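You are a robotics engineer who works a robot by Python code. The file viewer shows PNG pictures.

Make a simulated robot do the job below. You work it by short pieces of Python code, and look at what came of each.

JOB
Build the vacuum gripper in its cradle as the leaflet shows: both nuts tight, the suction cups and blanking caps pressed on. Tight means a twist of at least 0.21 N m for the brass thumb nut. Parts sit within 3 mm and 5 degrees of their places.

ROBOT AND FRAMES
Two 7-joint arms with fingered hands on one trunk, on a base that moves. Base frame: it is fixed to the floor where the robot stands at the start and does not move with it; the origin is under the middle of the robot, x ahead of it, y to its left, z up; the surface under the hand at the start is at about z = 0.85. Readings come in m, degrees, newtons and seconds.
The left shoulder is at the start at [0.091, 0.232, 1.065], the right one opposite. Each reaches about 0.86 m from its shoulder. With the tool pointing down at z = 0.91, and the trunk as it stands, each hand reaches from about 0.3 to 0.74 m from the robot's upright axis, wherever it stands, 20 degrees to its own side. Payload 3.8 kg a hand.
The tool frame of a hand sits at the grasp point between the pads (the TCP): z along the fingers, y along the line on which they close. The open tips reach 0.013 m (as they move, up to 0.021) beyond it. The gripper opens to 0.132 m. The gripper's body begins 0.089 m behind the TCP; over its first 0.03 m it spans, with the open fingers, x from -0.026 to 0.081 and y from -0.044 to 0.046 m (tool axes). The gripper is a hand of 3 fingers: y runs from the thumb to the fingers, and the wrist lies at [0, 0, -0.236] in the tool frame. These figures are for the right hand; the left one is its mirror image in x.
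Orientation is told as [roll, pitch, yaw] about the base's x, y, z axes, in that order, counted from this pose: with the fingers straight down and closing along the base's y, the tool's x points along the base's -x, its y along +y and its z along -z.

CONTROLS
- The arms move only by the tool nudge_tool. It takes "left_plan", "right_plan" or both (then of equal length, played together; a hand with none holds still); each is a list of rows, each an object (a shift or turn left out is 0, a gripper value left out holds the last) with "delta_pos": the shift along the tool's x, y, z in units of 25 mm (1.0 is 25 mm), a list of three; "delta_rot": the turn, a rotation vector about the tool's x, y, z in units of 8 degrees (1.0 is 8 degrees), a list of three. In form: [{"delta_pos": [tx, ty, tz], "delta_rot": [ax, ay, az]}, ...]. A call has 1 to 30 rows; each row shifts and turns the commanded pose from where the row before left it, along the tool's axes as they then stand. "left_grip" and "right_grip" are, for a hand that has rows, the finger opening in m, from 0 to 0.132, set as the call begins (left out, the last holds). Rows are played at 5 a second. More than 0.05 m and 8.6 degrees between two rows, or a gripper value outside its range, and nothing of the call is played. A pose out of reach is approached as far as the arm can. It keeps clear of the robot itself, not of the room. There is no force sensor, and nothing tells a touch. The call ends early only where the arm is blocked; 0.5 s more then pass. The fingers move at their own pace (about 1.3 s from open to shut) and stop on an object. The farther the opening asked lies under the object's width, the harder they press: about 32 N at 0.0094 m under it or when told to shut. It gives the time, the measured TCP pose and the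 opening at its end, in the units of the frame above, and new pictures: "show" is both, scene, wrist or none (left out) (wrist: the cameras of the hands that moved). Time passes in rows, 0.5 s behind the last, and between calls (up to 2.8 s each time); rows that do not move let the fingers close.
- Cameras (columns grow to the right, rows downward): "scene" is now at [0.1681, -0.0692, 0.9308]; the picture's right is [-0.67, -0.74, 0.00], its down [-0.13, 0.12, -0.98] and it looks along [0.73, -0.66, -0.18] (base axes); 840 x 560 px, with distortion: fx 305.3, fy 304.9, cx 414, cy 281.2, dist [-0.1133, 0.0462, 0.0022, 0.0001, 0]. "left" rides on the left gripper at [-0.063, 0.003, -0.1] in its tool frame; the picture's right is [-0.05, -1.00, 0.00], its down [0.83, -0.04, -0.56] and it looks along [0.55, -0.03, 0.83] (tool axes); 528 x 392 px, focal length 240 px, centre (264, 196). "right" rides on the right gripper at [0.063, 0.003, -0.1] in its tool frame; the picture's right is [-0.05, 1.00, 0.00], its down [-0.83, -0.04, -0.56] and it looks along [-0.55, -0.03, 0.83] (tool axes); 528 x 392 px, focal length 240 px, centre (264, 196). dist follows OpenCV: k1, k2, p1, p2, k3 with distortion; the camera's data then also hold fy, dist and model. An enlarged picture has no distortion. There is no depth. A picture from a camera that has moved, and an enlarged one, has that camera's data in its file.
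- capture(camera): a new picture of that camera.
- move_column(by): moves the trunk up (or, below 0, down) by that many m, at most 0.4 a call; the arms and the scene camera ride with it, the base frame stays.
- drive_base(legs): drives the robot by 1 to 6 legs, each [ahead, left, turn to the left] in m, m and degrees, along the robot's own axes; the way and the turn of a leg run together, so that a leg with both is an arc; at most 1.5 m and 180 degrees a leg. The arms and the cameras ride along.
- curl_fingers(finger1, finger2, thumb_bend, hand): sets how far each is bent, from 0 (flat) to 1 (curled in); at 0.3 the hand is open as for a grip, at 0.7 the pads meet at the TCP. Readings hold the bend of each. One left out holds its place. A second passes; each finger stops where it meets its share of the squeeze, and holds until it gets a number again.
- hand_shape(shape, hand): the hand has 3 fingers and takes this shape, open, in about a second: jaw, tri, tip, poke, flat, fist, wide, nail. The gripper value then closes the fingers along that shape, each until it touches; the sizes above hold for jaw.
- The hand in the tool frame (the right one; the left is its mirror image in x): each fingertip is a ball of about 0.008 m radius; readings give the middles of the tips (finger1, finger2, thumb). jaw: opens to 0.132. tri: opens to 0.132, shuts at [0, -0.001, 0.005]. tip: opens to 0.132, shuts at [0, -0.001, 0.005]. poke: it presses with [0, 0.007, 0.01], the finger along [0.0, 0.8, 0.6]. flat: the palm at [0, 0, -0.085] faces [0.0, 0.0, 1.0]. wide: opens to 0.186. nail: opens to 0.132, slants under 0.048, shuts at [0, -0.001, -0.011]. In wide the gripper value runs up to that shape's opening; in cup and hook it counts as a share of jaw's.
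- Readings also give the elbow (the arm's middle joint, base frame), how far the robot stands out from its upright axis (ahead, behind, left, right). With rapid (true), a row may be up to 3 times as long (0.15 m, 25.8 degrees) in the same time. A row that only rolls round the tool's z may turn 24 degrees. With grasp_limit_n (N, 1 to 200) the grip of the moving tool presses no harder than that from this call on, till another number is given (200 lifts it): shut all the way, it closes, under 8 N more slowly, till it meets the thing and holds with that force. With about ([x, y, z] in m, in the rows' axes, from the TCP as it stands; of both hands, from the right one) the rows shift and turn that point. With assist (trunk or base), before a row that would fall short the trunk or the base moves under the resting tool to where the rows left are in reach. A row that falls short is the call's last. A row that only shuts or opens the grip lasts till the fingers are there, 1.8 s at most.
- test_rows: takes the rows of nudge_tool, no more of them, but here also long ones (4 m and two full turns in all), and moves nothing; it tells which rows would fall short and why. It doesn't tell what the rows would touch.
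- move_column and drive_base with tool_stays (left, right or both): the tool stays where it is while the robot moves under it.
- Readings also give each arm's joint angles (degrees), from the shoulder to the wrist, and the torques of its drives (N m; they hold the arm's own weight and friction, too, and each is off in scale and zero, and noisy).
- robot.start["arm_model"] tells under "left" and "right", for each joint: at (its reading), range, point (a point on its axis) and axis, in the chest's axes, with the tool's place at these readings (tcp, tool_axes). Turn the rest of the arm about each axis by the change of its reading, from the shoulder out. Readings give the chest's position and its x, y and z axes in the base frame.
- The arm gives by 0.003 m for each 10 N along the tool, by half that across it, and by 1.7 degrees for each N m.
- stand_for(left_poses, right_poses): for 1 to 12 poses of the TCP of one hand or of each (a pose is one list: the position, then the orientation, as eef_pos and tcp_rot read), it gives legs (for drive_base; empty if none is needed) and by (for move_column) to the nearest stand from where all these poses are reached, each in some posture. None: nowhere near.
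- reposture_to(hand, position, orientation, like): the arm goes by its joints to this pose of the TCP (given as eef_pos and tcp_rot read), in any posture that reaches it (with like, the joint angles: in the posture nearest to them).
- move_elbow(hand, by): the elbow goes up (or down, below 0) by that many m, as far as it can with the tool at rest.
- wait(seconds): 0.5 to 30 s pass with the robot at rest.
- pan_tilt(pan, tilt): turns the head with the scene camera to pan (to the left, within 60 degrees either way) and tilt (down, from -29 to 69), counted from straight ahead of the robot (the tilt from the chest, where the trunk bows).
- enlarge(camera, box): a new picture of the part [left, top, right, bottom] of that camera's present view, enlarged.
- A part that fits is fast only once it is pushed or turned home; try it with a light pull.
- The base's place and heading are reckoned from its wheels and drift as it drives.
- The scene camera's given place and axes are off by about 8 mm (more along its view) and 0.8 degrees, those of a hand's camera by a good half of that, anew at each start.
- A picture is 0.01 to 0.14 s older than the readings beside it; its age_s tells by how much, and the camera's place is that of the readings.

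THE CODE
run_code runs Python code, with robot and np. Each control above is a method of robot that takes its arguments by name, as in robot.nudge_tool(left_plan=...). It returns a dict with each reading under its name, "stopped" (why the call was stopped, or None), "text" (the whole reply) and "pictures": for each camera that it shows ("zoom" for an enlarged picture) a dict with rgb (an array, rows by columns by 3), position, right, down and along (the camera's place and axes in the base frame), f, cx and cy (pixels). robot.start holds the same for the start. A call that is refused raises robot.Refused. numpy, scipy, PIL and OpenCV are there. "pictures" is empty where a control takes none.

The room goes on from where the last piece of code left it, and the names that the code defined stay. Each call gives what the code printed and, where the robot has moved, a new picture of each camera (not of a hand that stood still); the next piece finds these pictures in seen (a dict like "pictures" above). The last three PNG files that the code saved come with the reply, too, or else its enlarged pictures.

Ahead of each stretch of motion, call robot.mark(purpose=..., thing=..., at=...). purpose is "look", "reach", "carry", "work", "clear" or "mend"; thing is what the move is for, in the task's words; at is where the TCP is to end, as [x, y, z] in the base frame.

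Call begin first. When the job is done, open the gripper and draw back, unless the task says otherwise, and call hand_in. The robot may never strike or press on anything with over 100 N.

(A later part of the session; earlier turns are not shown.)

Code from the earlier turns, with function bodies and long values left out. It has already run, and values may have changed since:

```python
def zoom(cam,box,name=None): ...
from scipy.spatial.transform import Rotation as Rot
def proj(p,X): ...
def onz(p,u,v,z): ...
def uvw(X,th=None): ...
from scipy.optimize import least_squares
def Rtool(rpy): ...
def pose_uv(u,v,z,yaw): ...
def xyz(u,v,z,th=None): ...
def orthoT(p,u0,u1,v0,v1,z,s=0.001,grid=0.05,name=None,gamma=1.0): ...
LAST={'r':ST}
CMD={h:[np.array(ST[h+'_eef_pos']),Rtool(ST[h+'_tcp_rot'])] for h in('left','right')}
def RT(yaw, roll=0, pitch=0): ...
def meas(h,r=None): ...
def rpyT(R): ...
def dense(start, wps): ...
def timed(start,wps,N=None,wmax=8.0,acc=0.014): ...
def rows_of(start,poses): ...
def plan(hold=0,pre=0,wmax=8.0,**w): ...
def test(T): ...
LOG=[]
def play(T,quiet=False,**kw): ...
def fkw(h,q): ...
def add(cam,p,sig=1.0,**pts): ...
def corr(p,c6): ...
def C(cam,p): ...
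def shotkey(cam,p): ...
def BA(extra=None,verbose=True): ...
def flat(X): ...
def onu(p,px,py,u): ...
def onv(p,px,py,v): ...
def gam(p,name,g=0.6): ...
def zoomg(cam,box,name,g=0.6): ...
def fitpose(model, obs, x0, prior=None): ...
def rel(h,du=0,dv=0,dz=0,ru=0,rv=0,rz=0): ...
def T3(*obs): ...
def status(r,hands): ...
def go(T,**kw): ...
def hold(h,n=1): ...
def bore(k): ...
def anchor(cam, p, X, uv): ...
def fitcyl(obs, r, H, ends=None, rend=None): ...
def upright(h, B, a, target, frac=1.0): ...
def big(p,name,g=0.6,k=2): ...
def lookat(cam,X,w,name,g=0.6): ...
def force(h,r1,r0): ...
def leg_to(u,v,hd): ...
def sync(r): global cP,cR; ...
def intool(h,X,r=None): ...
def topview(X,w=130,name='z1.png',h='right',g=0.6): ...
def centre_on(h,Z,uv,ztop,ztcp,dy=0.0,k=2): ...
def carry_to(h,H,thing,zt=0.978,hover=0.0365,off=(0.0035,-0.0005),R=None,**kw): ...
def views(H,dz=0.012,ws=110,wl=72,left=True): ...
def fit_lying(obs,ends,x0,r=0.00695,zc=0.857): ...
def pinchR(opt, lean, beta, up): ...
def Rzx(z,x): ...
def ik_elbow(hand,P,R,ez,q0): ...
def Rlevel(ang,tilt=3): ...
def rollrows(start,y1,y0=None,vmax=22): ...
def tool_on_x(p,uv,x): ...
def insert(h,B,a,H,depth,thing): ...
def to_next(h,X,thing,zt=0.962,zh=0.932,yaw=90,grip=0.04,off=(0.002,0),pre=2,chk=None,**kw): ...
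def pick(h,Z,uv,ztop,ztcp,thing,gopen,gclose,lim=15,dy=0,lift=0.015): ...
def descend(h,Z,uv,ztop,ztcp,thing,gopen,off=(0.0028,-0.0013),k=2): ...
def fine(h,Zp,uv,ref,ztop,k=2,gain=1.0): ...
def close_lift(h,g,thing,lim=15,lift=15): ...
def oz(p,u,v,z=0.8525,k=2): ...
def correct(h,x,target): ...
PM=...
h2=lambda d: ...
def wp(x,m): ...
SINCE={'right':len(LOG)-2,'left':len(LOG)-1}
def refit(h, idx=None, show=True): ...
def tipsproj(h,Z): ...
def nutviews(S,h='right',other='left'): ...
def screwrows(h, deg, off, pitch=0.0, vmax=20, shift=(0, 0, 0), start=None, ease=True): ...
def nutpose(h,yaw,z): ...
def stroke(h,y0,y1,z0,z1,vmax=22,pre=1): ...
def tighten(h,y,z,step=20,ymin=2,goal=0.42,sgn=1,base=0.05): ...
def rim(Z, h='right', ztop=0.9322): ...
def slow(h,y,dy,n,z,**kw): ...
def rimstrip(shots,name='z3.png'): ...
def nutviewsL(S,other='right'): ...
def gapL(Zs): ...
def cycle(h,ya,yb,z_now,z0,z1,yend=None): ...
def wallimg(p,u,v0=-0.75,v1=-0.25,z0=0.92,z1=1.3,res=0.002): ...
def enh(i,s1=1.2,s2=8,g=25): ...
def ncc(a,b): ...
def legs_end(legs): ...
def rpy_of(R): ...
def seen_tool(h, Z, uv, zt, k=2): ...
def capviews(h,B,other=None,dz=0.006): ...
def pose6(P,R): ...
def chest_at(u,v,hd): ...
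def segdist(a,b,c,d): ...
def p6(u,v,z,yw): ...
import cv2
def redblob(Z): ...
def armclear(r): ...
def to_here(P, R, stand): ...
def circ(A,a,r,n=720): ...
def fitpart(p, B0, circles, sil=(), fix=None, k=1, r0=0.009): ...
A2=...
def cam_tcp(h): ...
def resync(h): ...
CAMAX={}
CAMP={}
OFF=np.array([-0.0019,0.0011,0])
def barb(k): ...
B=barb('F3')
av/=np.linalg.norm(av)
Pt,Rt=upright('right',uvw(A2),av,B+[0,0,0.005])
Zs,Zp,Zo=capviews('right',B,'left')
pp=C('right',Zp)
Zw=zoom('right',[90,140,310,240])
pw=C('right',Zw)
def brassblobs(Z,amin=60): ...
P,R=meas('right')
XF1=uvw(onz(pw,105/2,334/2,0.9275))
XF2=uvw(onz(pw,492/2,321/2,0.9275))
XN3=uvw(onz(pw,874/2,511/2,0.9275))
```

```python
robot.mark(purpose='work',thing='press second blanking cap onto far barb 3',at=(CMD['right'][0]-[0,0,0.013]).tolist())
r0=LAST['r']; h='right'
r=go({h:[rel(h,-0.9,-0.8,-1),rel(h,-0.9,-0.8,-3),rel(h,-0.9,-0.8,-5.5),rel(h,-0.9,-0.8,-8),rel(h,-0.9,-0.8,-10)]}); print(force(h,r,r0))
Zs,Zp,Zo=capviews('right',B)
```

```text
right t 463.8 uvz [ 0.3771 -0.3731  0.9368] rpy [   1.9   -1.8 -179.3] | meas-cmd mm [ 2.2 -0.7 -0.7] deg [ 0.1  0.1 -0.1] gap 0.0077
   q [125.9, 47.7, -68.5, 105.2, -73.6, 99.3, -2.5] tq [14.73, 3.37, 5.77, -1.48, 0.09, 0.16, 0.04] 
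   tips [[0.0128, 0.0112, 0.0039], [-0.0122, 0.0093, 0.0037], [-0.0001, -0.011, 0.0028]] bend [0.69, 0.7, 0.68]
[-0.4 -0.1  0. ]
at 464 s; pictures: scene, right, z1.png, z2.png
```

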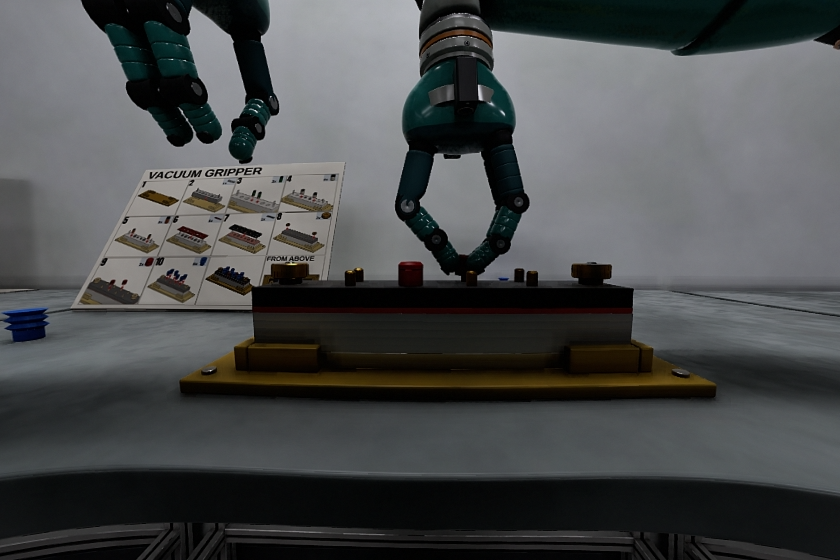

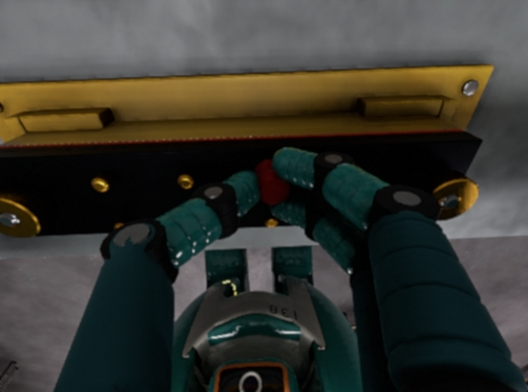

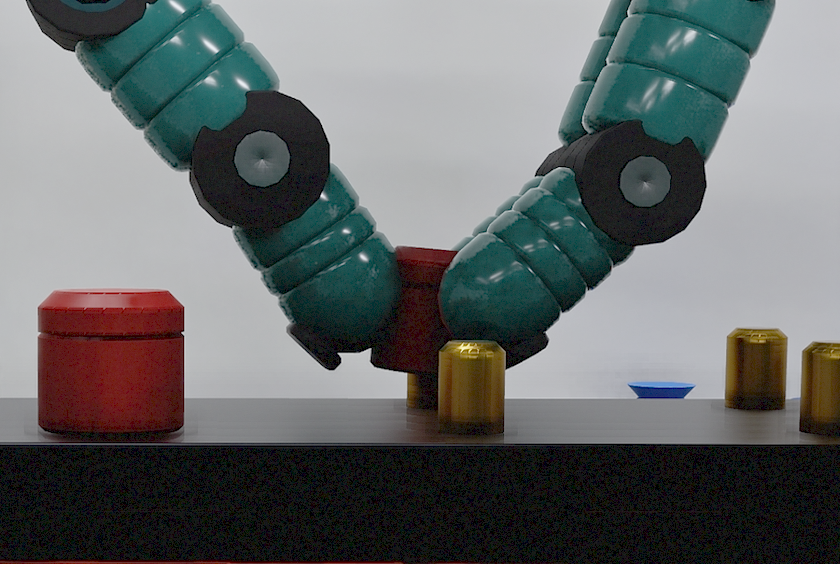

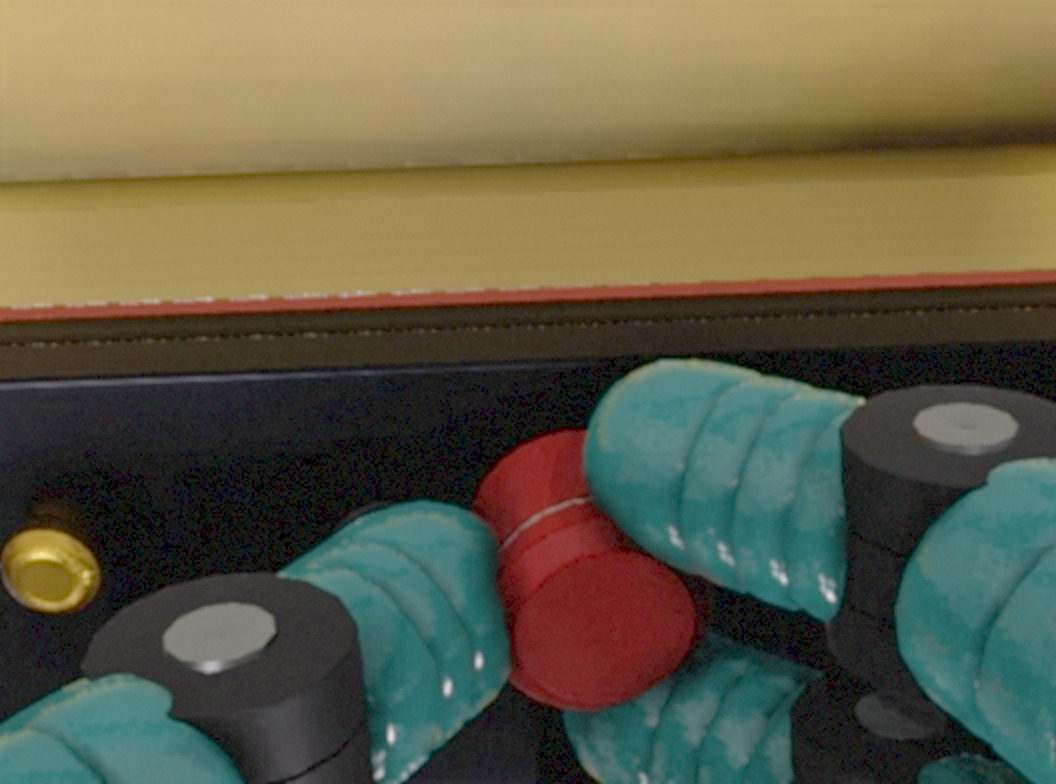

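```python
P,R=CMD[h]; Pn=P+xyz(-0.0003,0.0012,0.002)
r=go({h:[(P,R),(P,R),((P+Pn)/2,Rot.from_matrix([R,RT(180.6)]).mean().as_matrix()),(Pn,RT(180.6))]},right_grip=0.020,grasp_limit_n=200)
Zs,Zp,Zo=capviews('right',B)
```

```text
right t 466.2 uvz [ 0.3764 -0.3708  0.939 ] rpy [   0.1    0.  -179.3] | meas-cmd mm [ 1.8  0.4 -0.5] deg [-0.1  0.  -0.1] gap 0.0199
   q [125.6, 48.7, -67.8, 107.2, -74.8, 97.7, -1.7] tq [15.04, 3.17, 5.59, -1.62, -0.07, 0.14, 0.07] 
   tips [[0.0122, 0.0187, 0.0046], [-0.0115, 0.0179, 0.0053], [0.0005, -0.0192, 0.004]] bend [0.64, 0.64, 0.64]
at 466 s; pictures: scene, right, z1.png, z2.png
```

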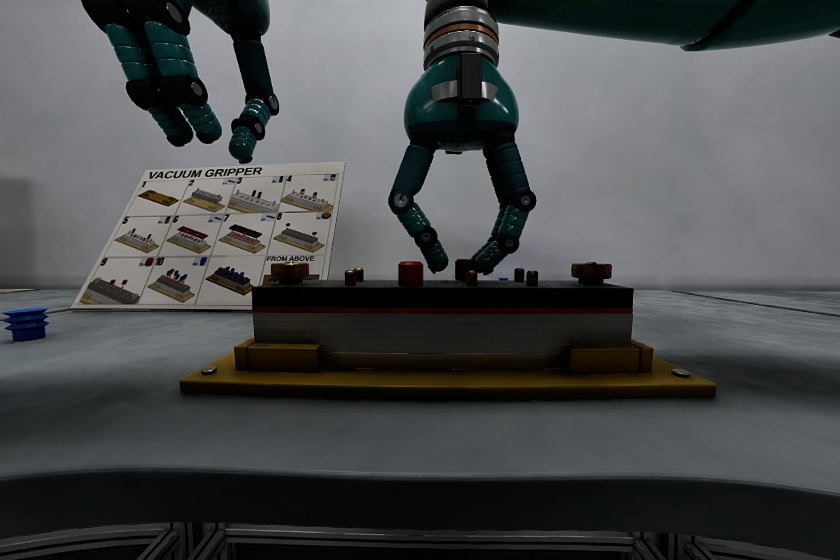

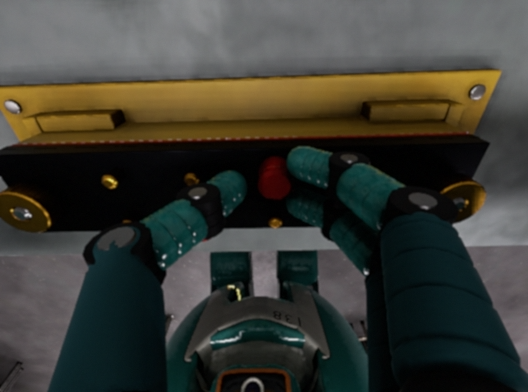

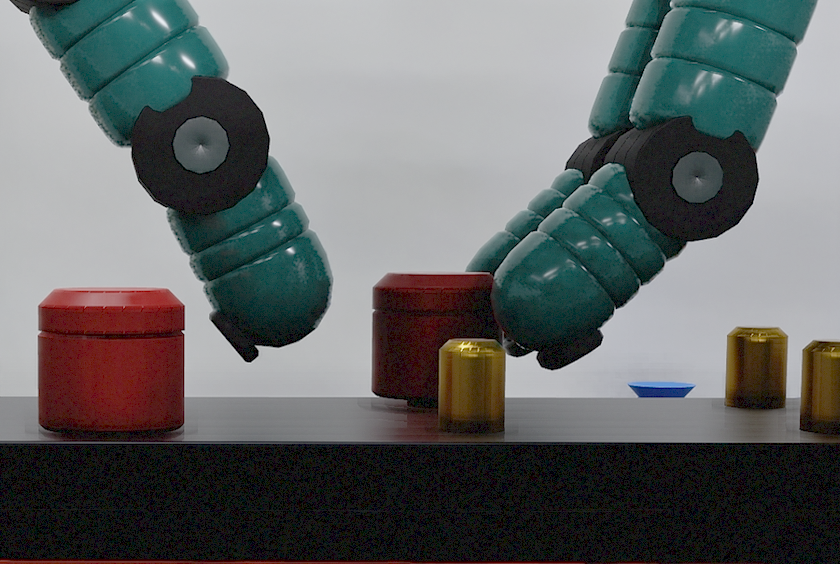

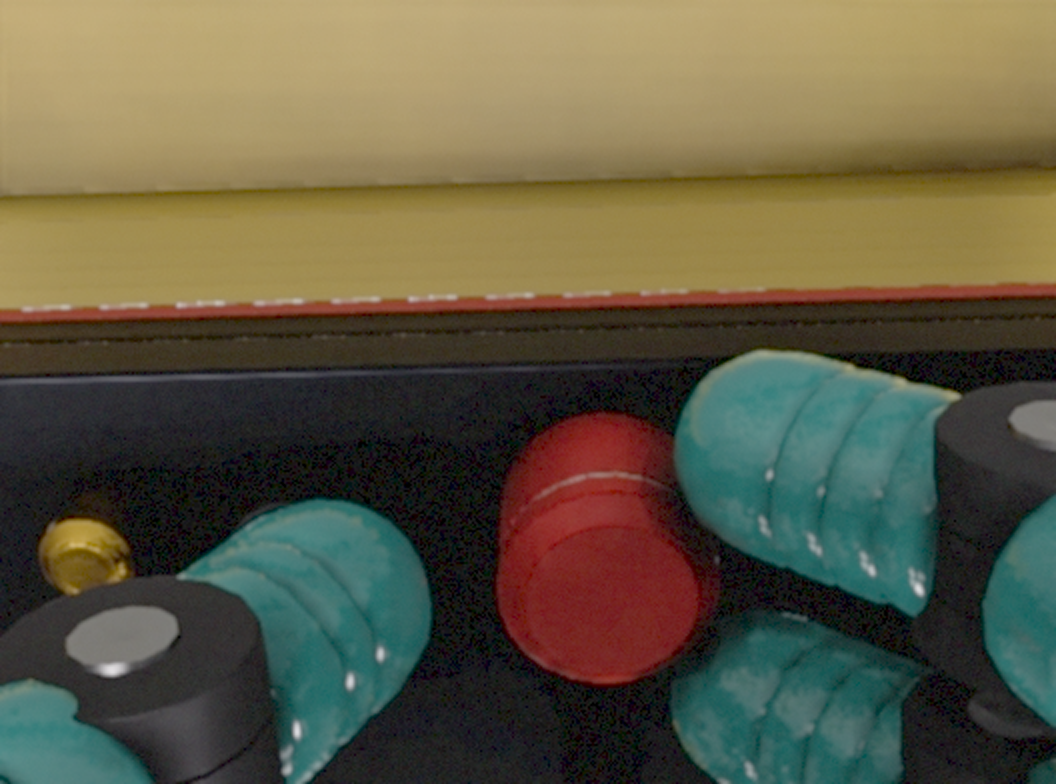

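```python
t=seen_tool(h,Zp,(609,600),0.004); print(t)
r0=LAST['r']; P,R=CMD[h]; d=R@np.array([t[0]-0.5,t[1]-2.8,0])*1e-3; Pn=P+d+[0,0,0.001]; print(uvw(d)*1000)
r1=go({h:[(Pn,R)]*4},right_grip=0.007,grasp_limit_n=14)
Za=lookat('scene',B+[0,0,0.006],140,'z3.png',0.45)
r=go({h:[rel(h,dz=-1.7),rel(h,dz=-3.4),rel(h,dz=-5),rel(h,dz=-5)]}); print(force(h,r,r0))
Zs,Zp,Zo=capviews('right',B)
```

```text
[-0.8502  4.5581  4.    ]
[-1.3318 -1.7721  0.    ]
right t 467.5 uvz [ 0.3763 -0.3738  0.9401] rpy [   0.1    0.  -179.3] | meas-cmd mm [ 3.  -0.8 -0.4] deg [-0.1  0.  -0.1] gap 0.0108
   q [125.6, 49.2, -67.6, 107.7, -74.6, 97.7, -1.6] tq [14.55, 3.51, 5.49, -1.51, -0.06, 0.33, 0.05] 
   tips [[0.0117, 0.0131, 0.0051], [-0.0119, 0.0102, 0.0043], [-0.0002, -0.0129, 0.003]] bend [0.67, 0.69, 0.67]
right t 468.8 uvz [ 0.3763 -0.3733  0.9395] rpy [   0.     0.1 -179.3] | meas-cmd mm [ 2.9 -0.3  4. ] deg [ 0.   0.1 -0.1] gap 0.0099
   q [125.5, 49.1, -67.6, 107.8, -74.9, 97.6, -1.5] tq [12.41, 2.64, 3.82, -1.05, -0.02, 0.27, 0.04] 
   tips [[0.0117, 0.0131, 0.0051], [-0.0121, 0.0093, 0.0044], [-0.0004, -0.0116, 0.0032]] bend [0.67, 0.7, 0.67]
[-0.3 -0.5 -6. ]
at 469 s; pictures: scene, right, z3.png, z1.png, z2.png
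```

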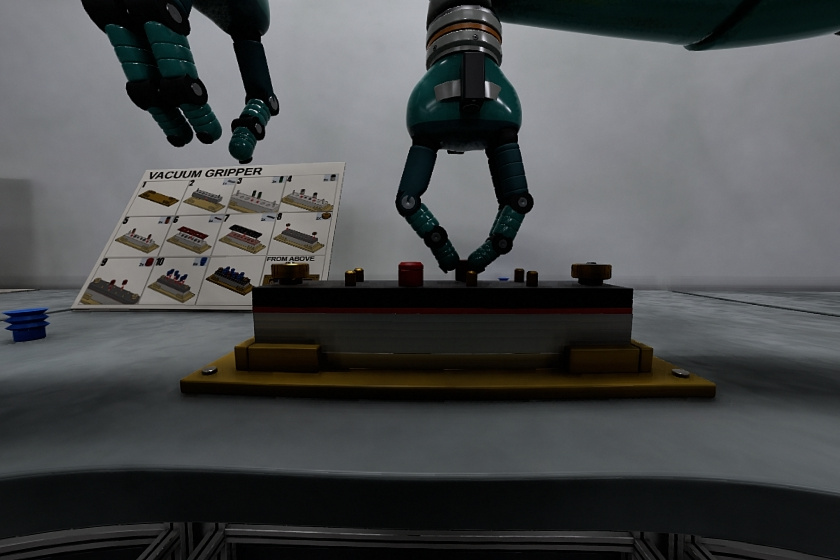

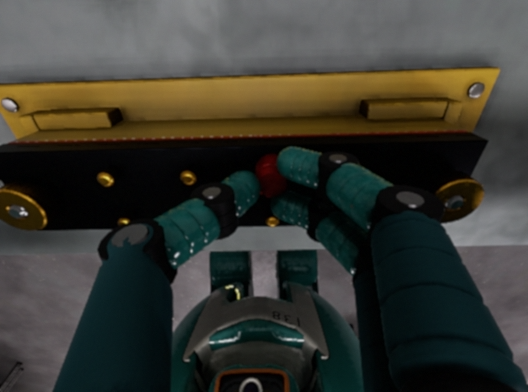

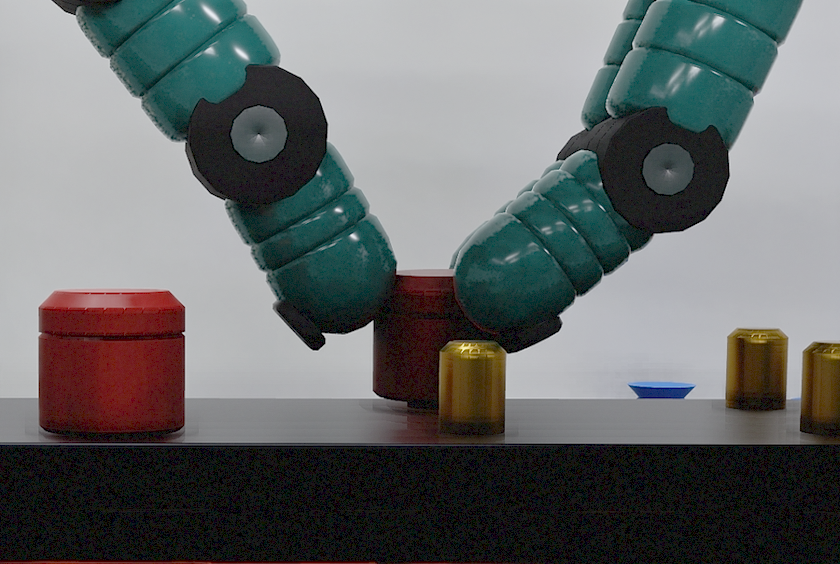

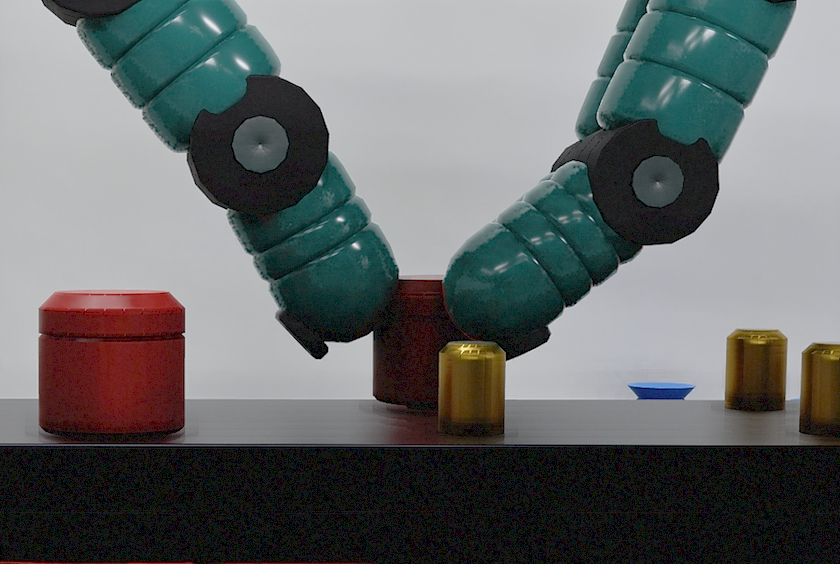

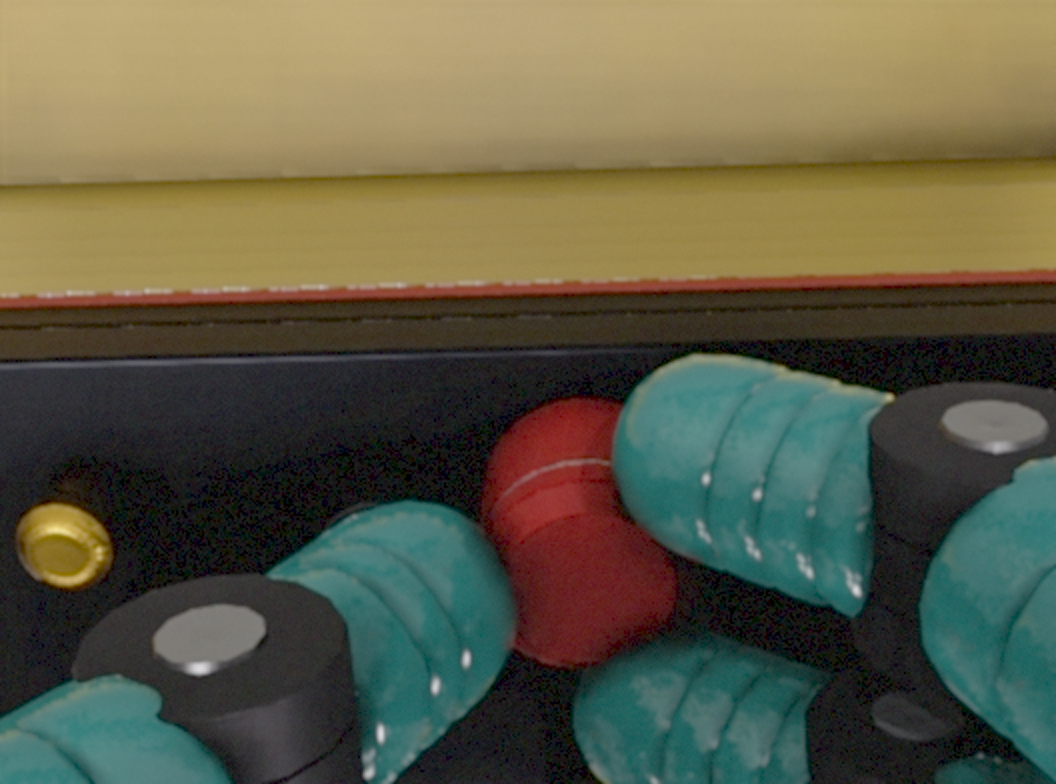

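```python
r=go({h:[rel(h,dz=-1.5),rel(h,dz=-3),rel(h,dz=-4),rel(h,dz=-4)]}); print(force(h,r,r0))
Zs,Zp,Zo=capviews('right',B)
```

```text
right t 469.8 uvz [ 0.3761 -0.374   0.9356] rpy [   0.     0.3 -179.3] | meas-cmd mm [ 2.8 -1.   4.1] deg [ 0.   0.3 -0.1] gap 0.0104
   q [127.1, 49.7, -69.1, 108.0, -74.1, 96.4, -1.7] tq [10.43, 2.82, 2.71, -0.52, -0.2, 0.17, 0.07] 
   tips [[0.0117, 0.0131, 0.0051], [-0.0121, 0.0093, 0.0044], [-0.0004, -0.0116, 0.0032]] bend [0.67, 0.7, 0.67]
[  0.4  -0.2 -10.3]
at 470 s; pictures: scene, z1.png, z2.png
```

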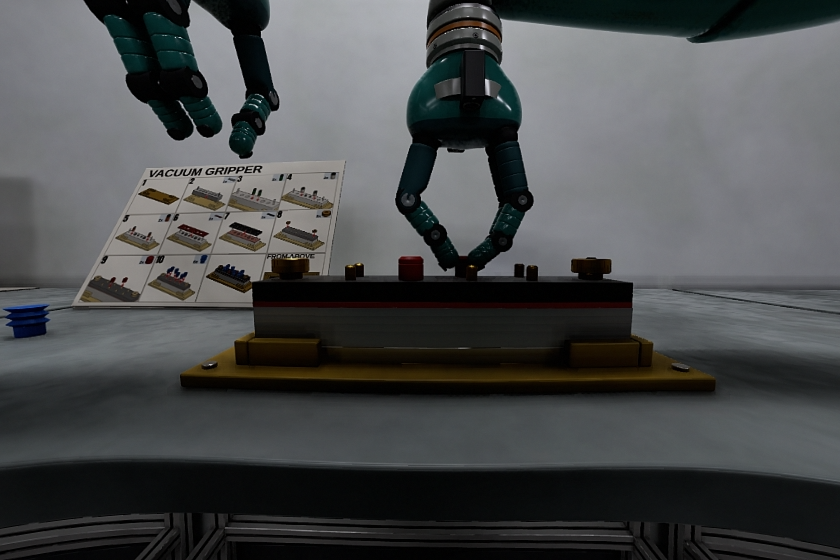

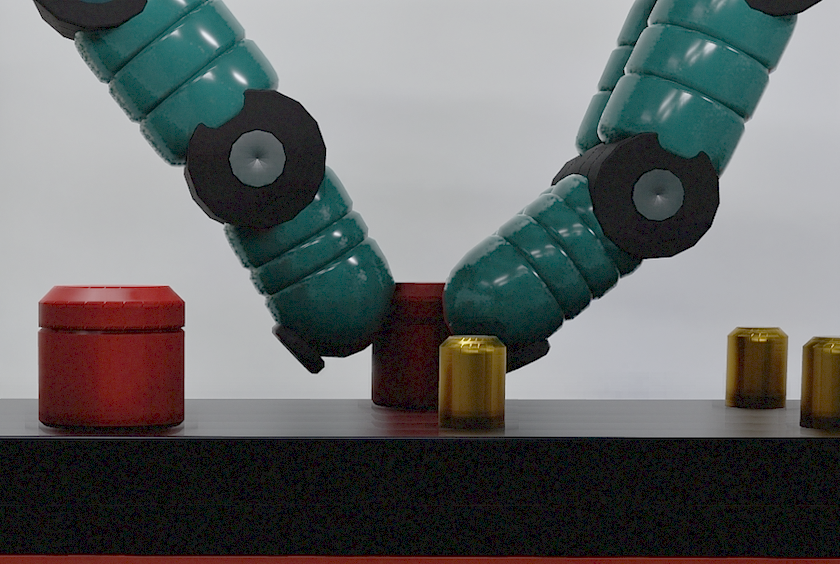

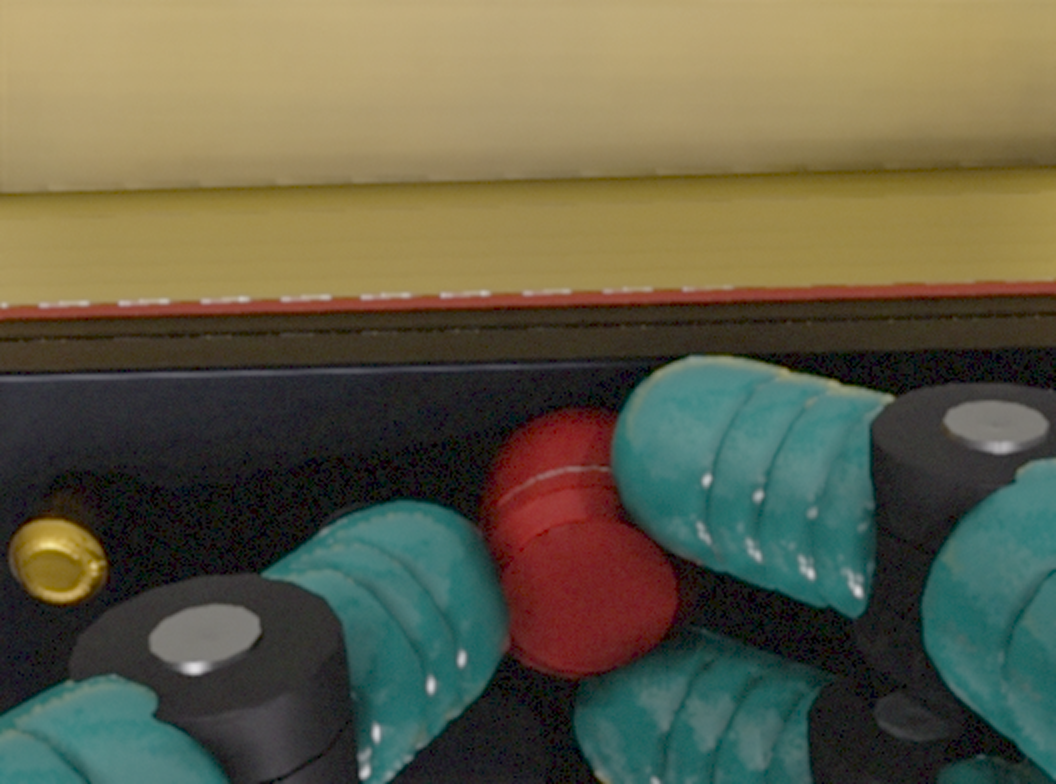

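```python
robot.mark(purpose='work',thing='light pull on the second blanking cap',at=(CMD['right'][0]+[0,0,0.009]).tolist())
r=go({h:[rel(h,dz=3),rel(h,dz=6),rel(h,dz=8),rel(h,dz=9)]}); print(force(h,r,r0))
Zs=lookat('scene',B+[0,0,0.006],140,'z1.png',0.45)
```

```text
right t 471.0 uvz [ 0.3769 -0.3733  0.9415] rpy [   0.2    0.1 -179.3] | meas-cmd mm [ 3.6 -0.3  1. ] deg [-0.2  0.1 -0.1] gap 0.01
   q [127.6, 49.6, -68.8, 107.4, -73.5, 97.1, -1.9] tq [14.11, 2.97, 5.12, -1.37, 0.22, 0.17, 0.03] 
   tips [[0.0125, 0.0123, 0.0046], [-0.0121, 0.0087, 0.0027], [0.0002, -0.0096, 0.0019]] bend [0.68, 0.7, 0.68]
[-1.1 -0.2 -1.6]
at 471 s; pictures: scene, right, z1.png
```

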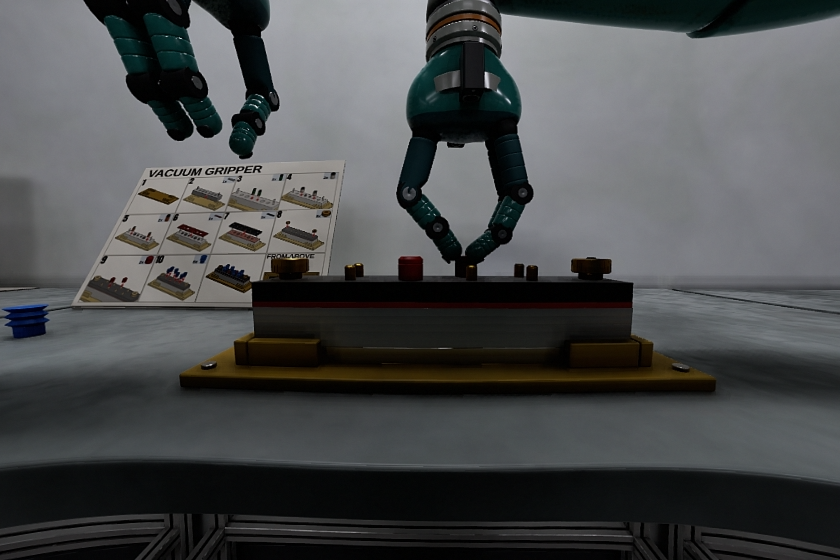

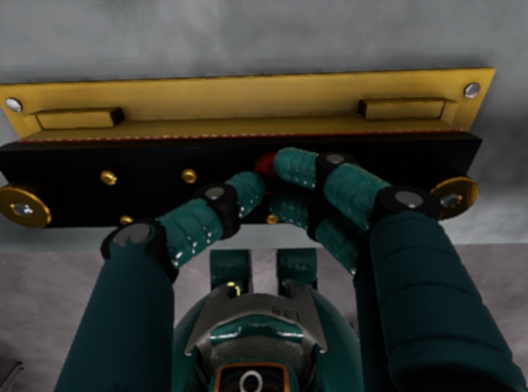

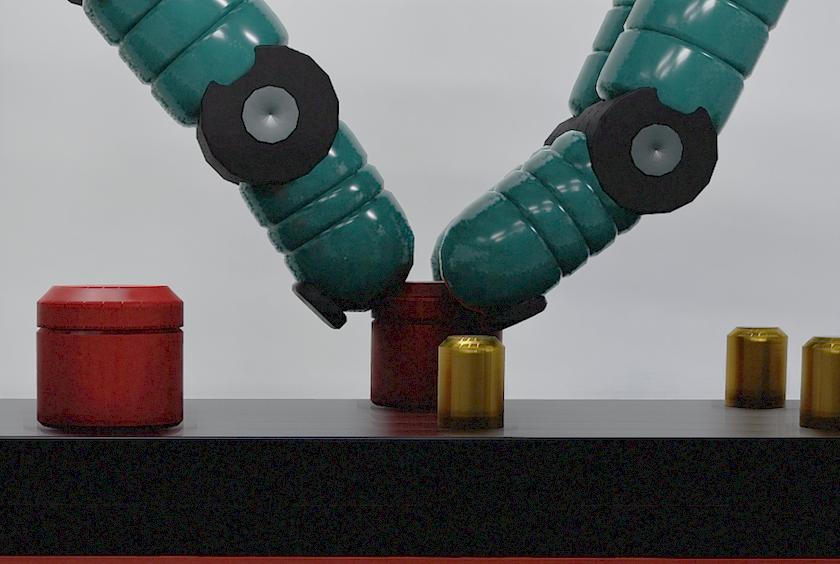

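```python
Zk=zoom('scene',[0,285,80,345]); gam(Zk,'z1.png',0.45); pk=C('scene',Zk)
Zk2=lookat('left',np.array([0.28,-0.70,0.866]),60,'z2.png',0.5)
print(proj(pk,xyz(0.302,-0.035,0.8495)),proj(pk,xyz(0.302,-0.035,0.8825)),pk['f'],np.dot(xyz(0.302,-0.035,0.866)-pk['position'],pk['along']))
```

```text
[-453.175   989.0921] [-529.2252  528.4625] 2656.5 0.18403188726157005
at 471 s; pictures: z1.png, z2.png
```

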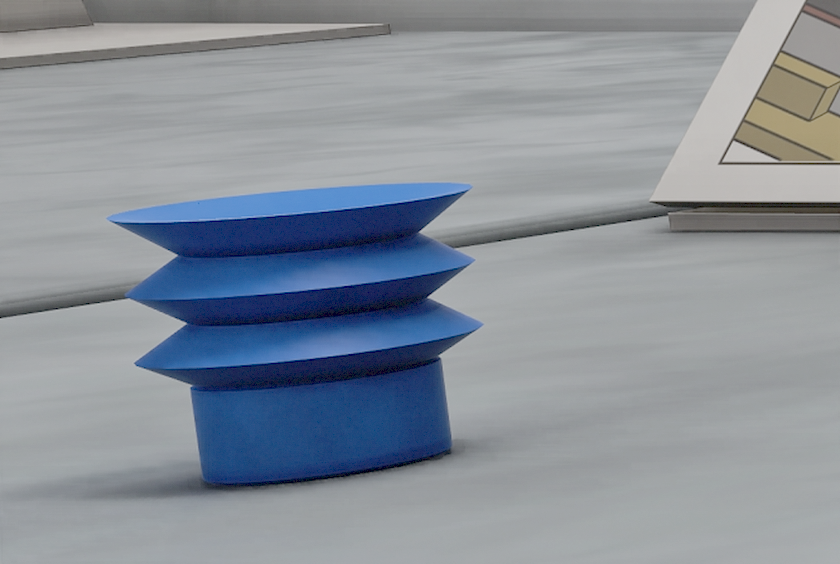

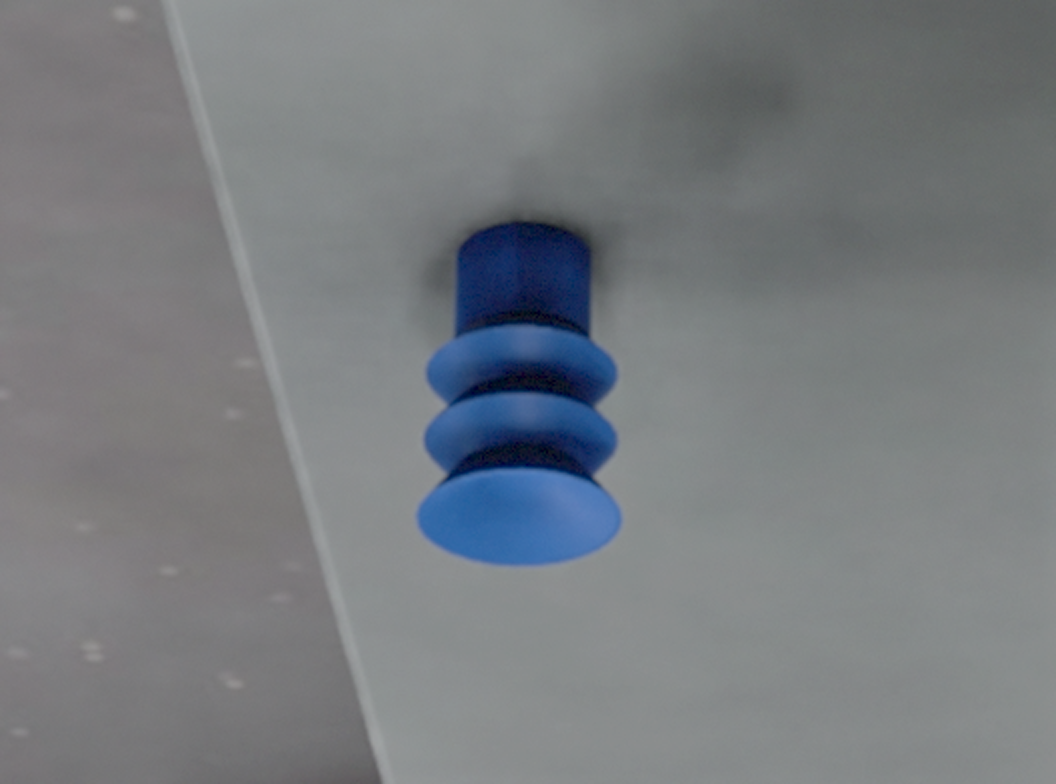

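```python
pk2=C('left',Zk2)
print('near right',uvw(onz(pk2,525/2,254/2,0.8495)),uvw(onz(pk2,519/2,517/2,0.8815)))
print('far left',uvw(onz(pk,327,470,0.8495)), onv(pk,327,470,0.091),onv(pk,290,204,0.091))
refit('right',idx=[i for i in range(SINCE['right'],len(LOG))][:3])
cR_=xyz(0.279,-0.699,0.8815); cL_=xyz(0.301,-0.034,0.8815)
Pr,Rr=CMD['right']
T=plan(right=[(Pr+[0,0,0.045],RT(180),0.12,0.025),(xyz(0.31,-0.60,0.985),RT(180),0.22,0.05),(cR_+xyz(0,0.002,0.04),RT(180),0.2,0)],
       left=[(xyz(0.32,-0.10,1.0),RT(35),0.22,0.04),(cL_+xyz(0,-0.002,0.04),RT(0),0.2,0)],pre=1)
print(len(T['right']))
print(robot.test_rows(**{h_+'_plan':rows_of(CMD[h_],t) for h_,t in T.items()})['text'])
for h_,c_,yw in(('right',cR_,180),('left',cL_,0)):
    print(h_,robot.test_rows(**{h_+'_plan':rows_of(CMD[h_],T[h_]+[(c_+[0,0,0.0],RT(yw))])})['text'])
```

```text
near right [ 0.2796 -0.6985  0.8495] [ 0.2795 -0.6975  0.8815]
far left [0.4301 0.0842 0.8495] [0.435  0.091  0.8481] [0.4348 0.091  0.8806]
refit right [ 1.9 -0.4 -0.8] [ 0.04 -0.09  0.07] rms 0.59
15
every row is in reach
left fingertips at the last pose, as now bent (base frame): [[0.294, -0.119, 0.916], [0.271, -0.111, 0.915], [0.268, -0.156, 0.917]]
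right fingertips at the last pose, as now bent (base frame): [[0.034, -0.766, 0.918], [0.013, -0.755, 0.919], [0.03, -0.742, 0.92]]
right every row is in reach
right fingertips at the last pose, as now bent (base frame): [[0.033, -0.768, 0.878], [0.012, -0.757, 0.879], [0.03, -0.743, 0.88]]
left every row is in reach
left fingertips at the last pose, as now bent (base frame): [[0.294, -0.117, 0.876], [0.272, -0.11, 0.875], [0.268, -0.154, 0.877]]
at 471 s; pictures: scene
```

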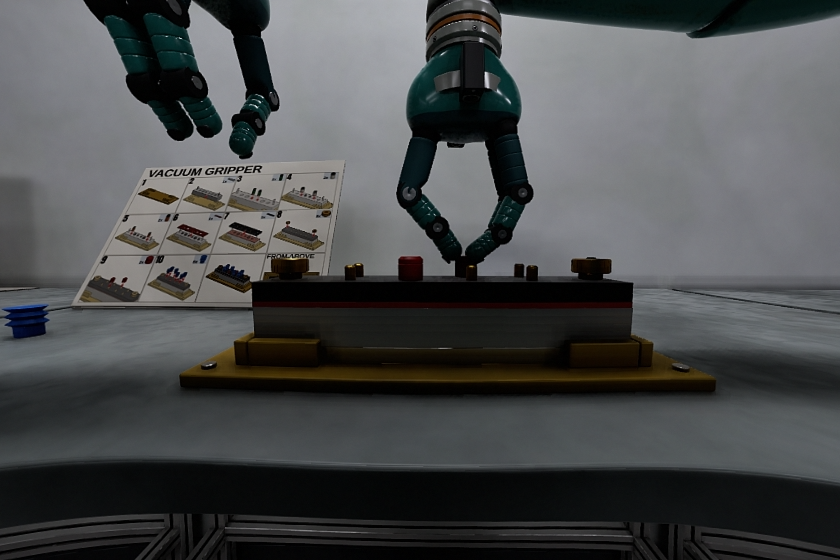

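```python
robot.mark(purpose='reach',thing='two suction cups, near left and near right',at=cL_.tolist())
Pr,Rr=CMD['right']
T=plan(right=[(Pr+[0,0,0.045],RT(180),0.12,0.025),(xyz(0.31,-0.60,0.985),RT(180),0.22,0.05),(cR_+xyz(0,0.002,0.03),RT(180),0.2,0)],
       left=[(xyz(0.32,-0.10,1.0),RT(35),0.22,0.04),(cL_+xyz(0,-0.002,0.03),RT(0),0.2,0)],pre=1)
SINCE['right']=len(LOG)
r=go(T,left_grip=0.036,right_grip=0.036,grasp_limit_n=200)
ZL=zoom('left',[178,110,348,236]); big(ZL,'z1.png',0.6); ZR=zoom('right',[180,110,350,236]); big(ZR,'z2.png',0.6)
lookat('scene',barb('F3')+[0,0.02,0.0],140,'z3.png',0.45)
```

```text
right t 475.1 uvz [ 0.2789 -0.6985  0.9105] rpy [   0.1    0.  -179.8] | meas-cmd mm [-0.1 -1.5 -1. ] deg [-0.1  0.  -0.2] gap 0.0366
   q [105.4, 119.5, -63.0, 136.7, -66.9, 87.2, -44.8] tq [3.97, 3.38, 4.6, -2.04, -0.06, 0.07, 0.06] 
   tips [[0.0122, 0.0264, 0.005], [-0.0117, 0.026, 0.0043], [-0.0009, -0.0273, 0.0032]] bend [0.59, 0.59, 0.59]
left t 475.1 uvz [ 0.3049 -0.0339  0.9105] rpy [-0.1  0.2 -0.1] | meas-cmd mm [ 3.9  2.1 -1. ] deg [0.1 0.2 0.1] gap 0.0348
   q [97.6, 106.6, -51.2, 133.0, -68.6, 91.1, -36.2] tq [7.89, 5.27, 4.21, -0.53, -0.23, -0.05, -0.04] 
   tips [[-0.0124, 0.0265, 0.005], [0.0115, 0.026, 0.0059], [-0.0001, -0.0268, 0.0037]] bend [0.59, 0.59, 0.59]
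at 475 s; pictures: scene, right, left, z1.png, z2.png, z3.png
```

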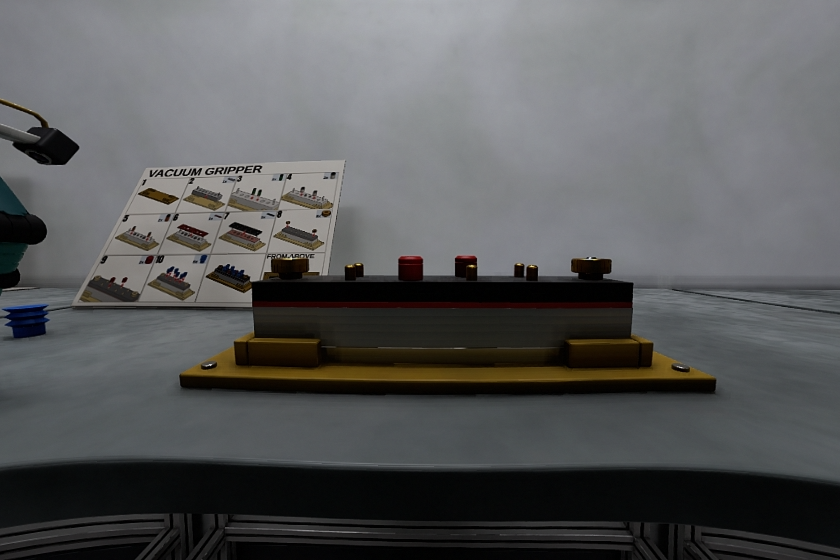

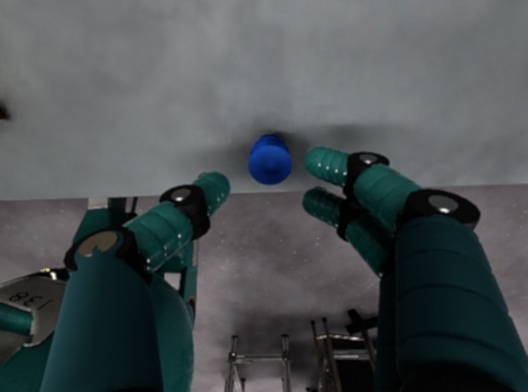

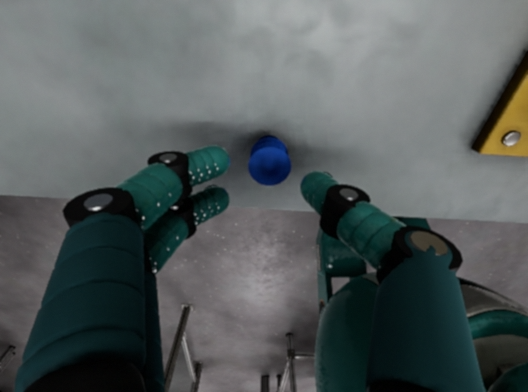

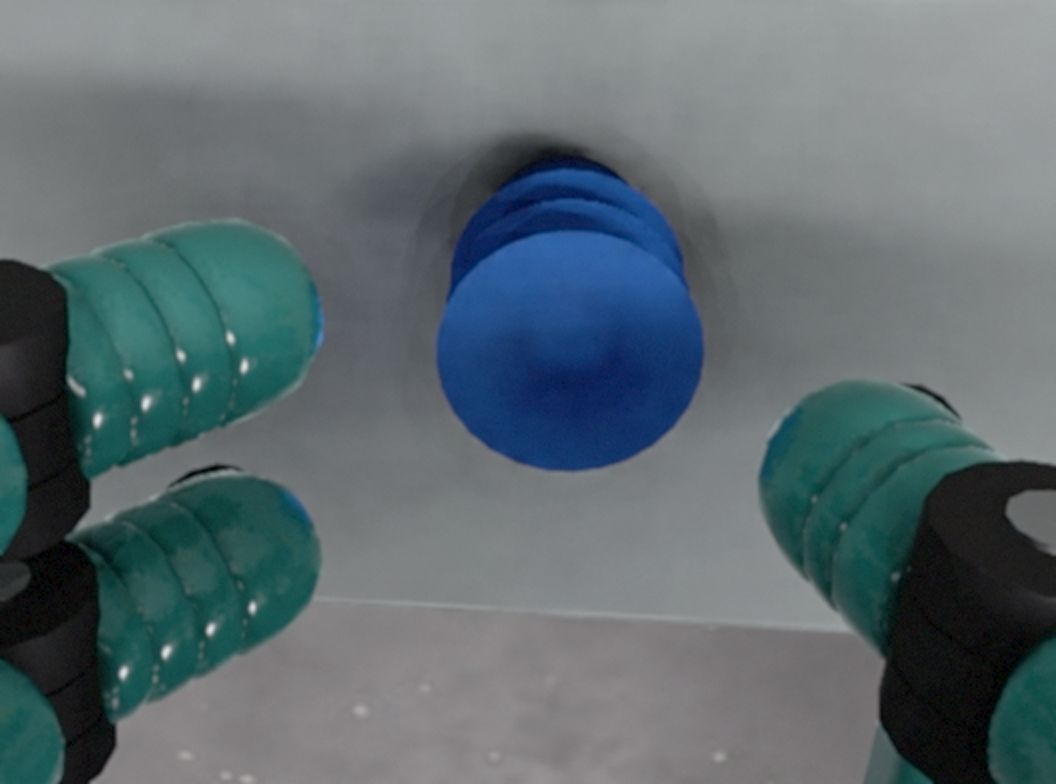

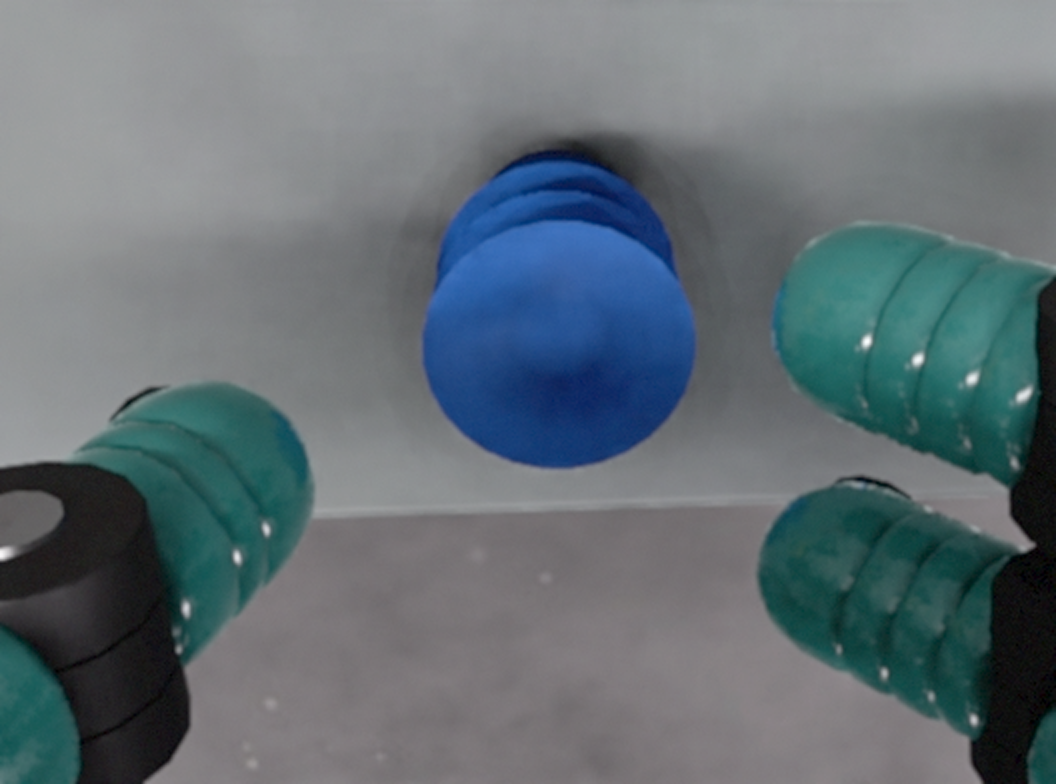

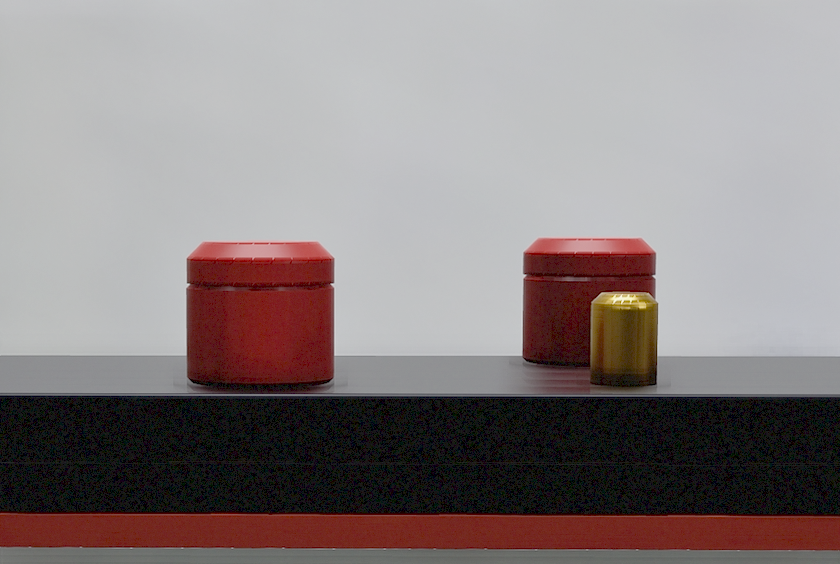

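```python
def bluemask(Z):
    im=Z['rgb'].astype(float); m=((im[...,2]>1.35*im[...,1])&(im[...,2]>2*im[...,0])&(im[...,2]>15)).astype(np.uint8)
    m=cv2.morphologyEx(m,cv2.MORPH_OPEN,np.ones((3,3),np.uint8)); m=cv2.morphologyEx(m,cv2.MORPH_CLOSE,np.ones((5,5),np.uint8))
    n,lab,st,ce=cv2.connectedComponentsWithStats(m); H_,W_=m.shape
    i=1+np.argmax([st[j,4]/(1+np.linalg.norm(ce[j]-[W_/2,H_/2])/100)**2 for j in range(1,n)]); return (lab==i).astype(np.uint8)
def lipfit(h,Z,ztop=None,RL=0.013,show=True):
    p=C(h,Z); m=bluemask(Z); c=max(cv2.findContours(m,cv2.RETR_EXTERNAL,cv2.CHAIN_APPROX_NONE)[0],key=len)[:,0,:].astype(float)
    w=m.sum(1); yw=np.mean(np.nonzero(w>=w.max()-1)[0]); pts=c[c[:,1]>yw-0.12*w.max()]
    P,R=meas(h); out=[]
    def f(X,rad):
        A=np.array([onz(p,a,b,X[2]) for a,b in pts[::3]]); return (np.linalg.norm(A[:,:2]-X[:2],axis=1)-rad)*1000
    z0=ztop if ztop is not None else P[2]
    X0=onz(p,pts[:,0].mean(),yw,z0)
    o=least_squares(lambda x:f(np.r_[x[:2],z0],x[2]),np.r_[X0[:2],RL],x_scale=1e-3,loss='soft_l1',f_scale=0.2); Xa=np.r_[o.x[:2],z0]
    s=RL/o.x[2]; Xb=p['position']+(Xa-p['position'])*s
    if show: print(h,'lip at given z',uvw(Xa),'radius %.2f'%(o.x[2]*1000),'tool',(R.T@(Xa-P)*1000).round(1),'| by size',uvw(Xb),'tool',(R.T@(Xb-P)*1000).round(1),'rms %.2f'%np.sqrt((o.fun**2).mean()))
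    return Xa,Xb
XL=lipfit('left',ZL,0.882); XR=lipfit('right',ZR,0.882)
```

```text
left lip at given z [ 0.3015 -0.0403  0.882 ] radius 12.76 tool [ 3.2 -6.4 28.5] | by size [ 0.3003 -0.0405  0.8796] tool [ 4.4 -6.5 30.9] rms 0.06
right lip at given z [ 0.2782 -0.6981  0.882 ] radius 12.68 tool [-0.7 -0.5 28.5] | by size [ 0.2767 -0.6981  0.8789] tool [-2.3 -0.5 31.6] rms 0.06
at 475 s; pictures: none, as the robot has not moved
```

```python
def to_grip(h,X,zg=0.881,yc=0.002):
    P,R=meas(h); d=X-R[:,1]*yc-P; d[2]=zg-P[2]; Pc,Rc_=CMD[h]
    return [(Pc+[d[0],d[1],d[2]*0.45],Rc_,0.07,0.006),(Pc+d,Rc_,0.05,0)]
r=go(plan(left=to_grip('left',XL[0]),right=to_grip('right',XR[0])))
ZL=zoom('left',[178,110,348,256]); big(ZL,'z1.png',0.6); ZR=zoom('right',[180,110,350,256]); big(ZR,'z2.png',0.6)
XL=lipfit('left',ZL,0.882,RL=0.01272); XR=lipfit('right',ZR,0.882,RL=0.01272)
```

```text
left t 476.3 uvz [ 0.3006 -0.0432  0.8816] rpy [-0.1  0.2  0.2] | meas-cmd mm [ 2.9  1.2 -0.4] deg [ 0.1  0.2 -0.2] gap 0.0348
   q [94.4, 105.1, -52.8, 135.9, -72.7, 87.1, -33.2] tq [8.03, 6.17, 4.81, -0.12, -0.21, -0.18, -0.06] 
   tips [[-0.0124, 0.0265, 0.005], [0.0115, 0.026, 0.0059], [-0.0001, -0.0268, 0.0037]] bend [0.59, 0.59, 0.59]
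right t 476.3 uvz [ 0.2798 -0.6947  0.8821] rpy [   0.1    0.  -179.8] | meas-cmd mm [ 1.5 -0.2  0.1] deg [-0.1  0.  -0.2] gap 0.0366
   q [102.2, 119.2, -65.4, 138.9, -70.9, 82.3, -43.7] tq [4.3, 4.33, 4.52, -1.83, -0.01, 0.13, 0.04] 
   tips [[0.0122, 0.0264, 0.005], [-0.0117, 0.026, 0.0043], [-0.0009, -0.0273, 0.0032]] bend [0.59, 0.59, 0.59]
left lip at given z [ 0.303  -0.0379  0.882 ] radius 14.01 tool [-2.4  5.3 -0.4] | by size [ 0.3085 -0.0381  0.8909] tool [-7.9  5.  -9.4] rms 1.14
right lip at given z [ 0.2773 -0.6984  0.882 ] radius 12.80 tool [-2.5  3.6  0.1] | by size [ 0.2777 -0.6983  0.8826] tool [-2.1  3.6 -0.5] rms 0.06
at 476 s; pictures: scene, right, left, z1.png, z2.png
```

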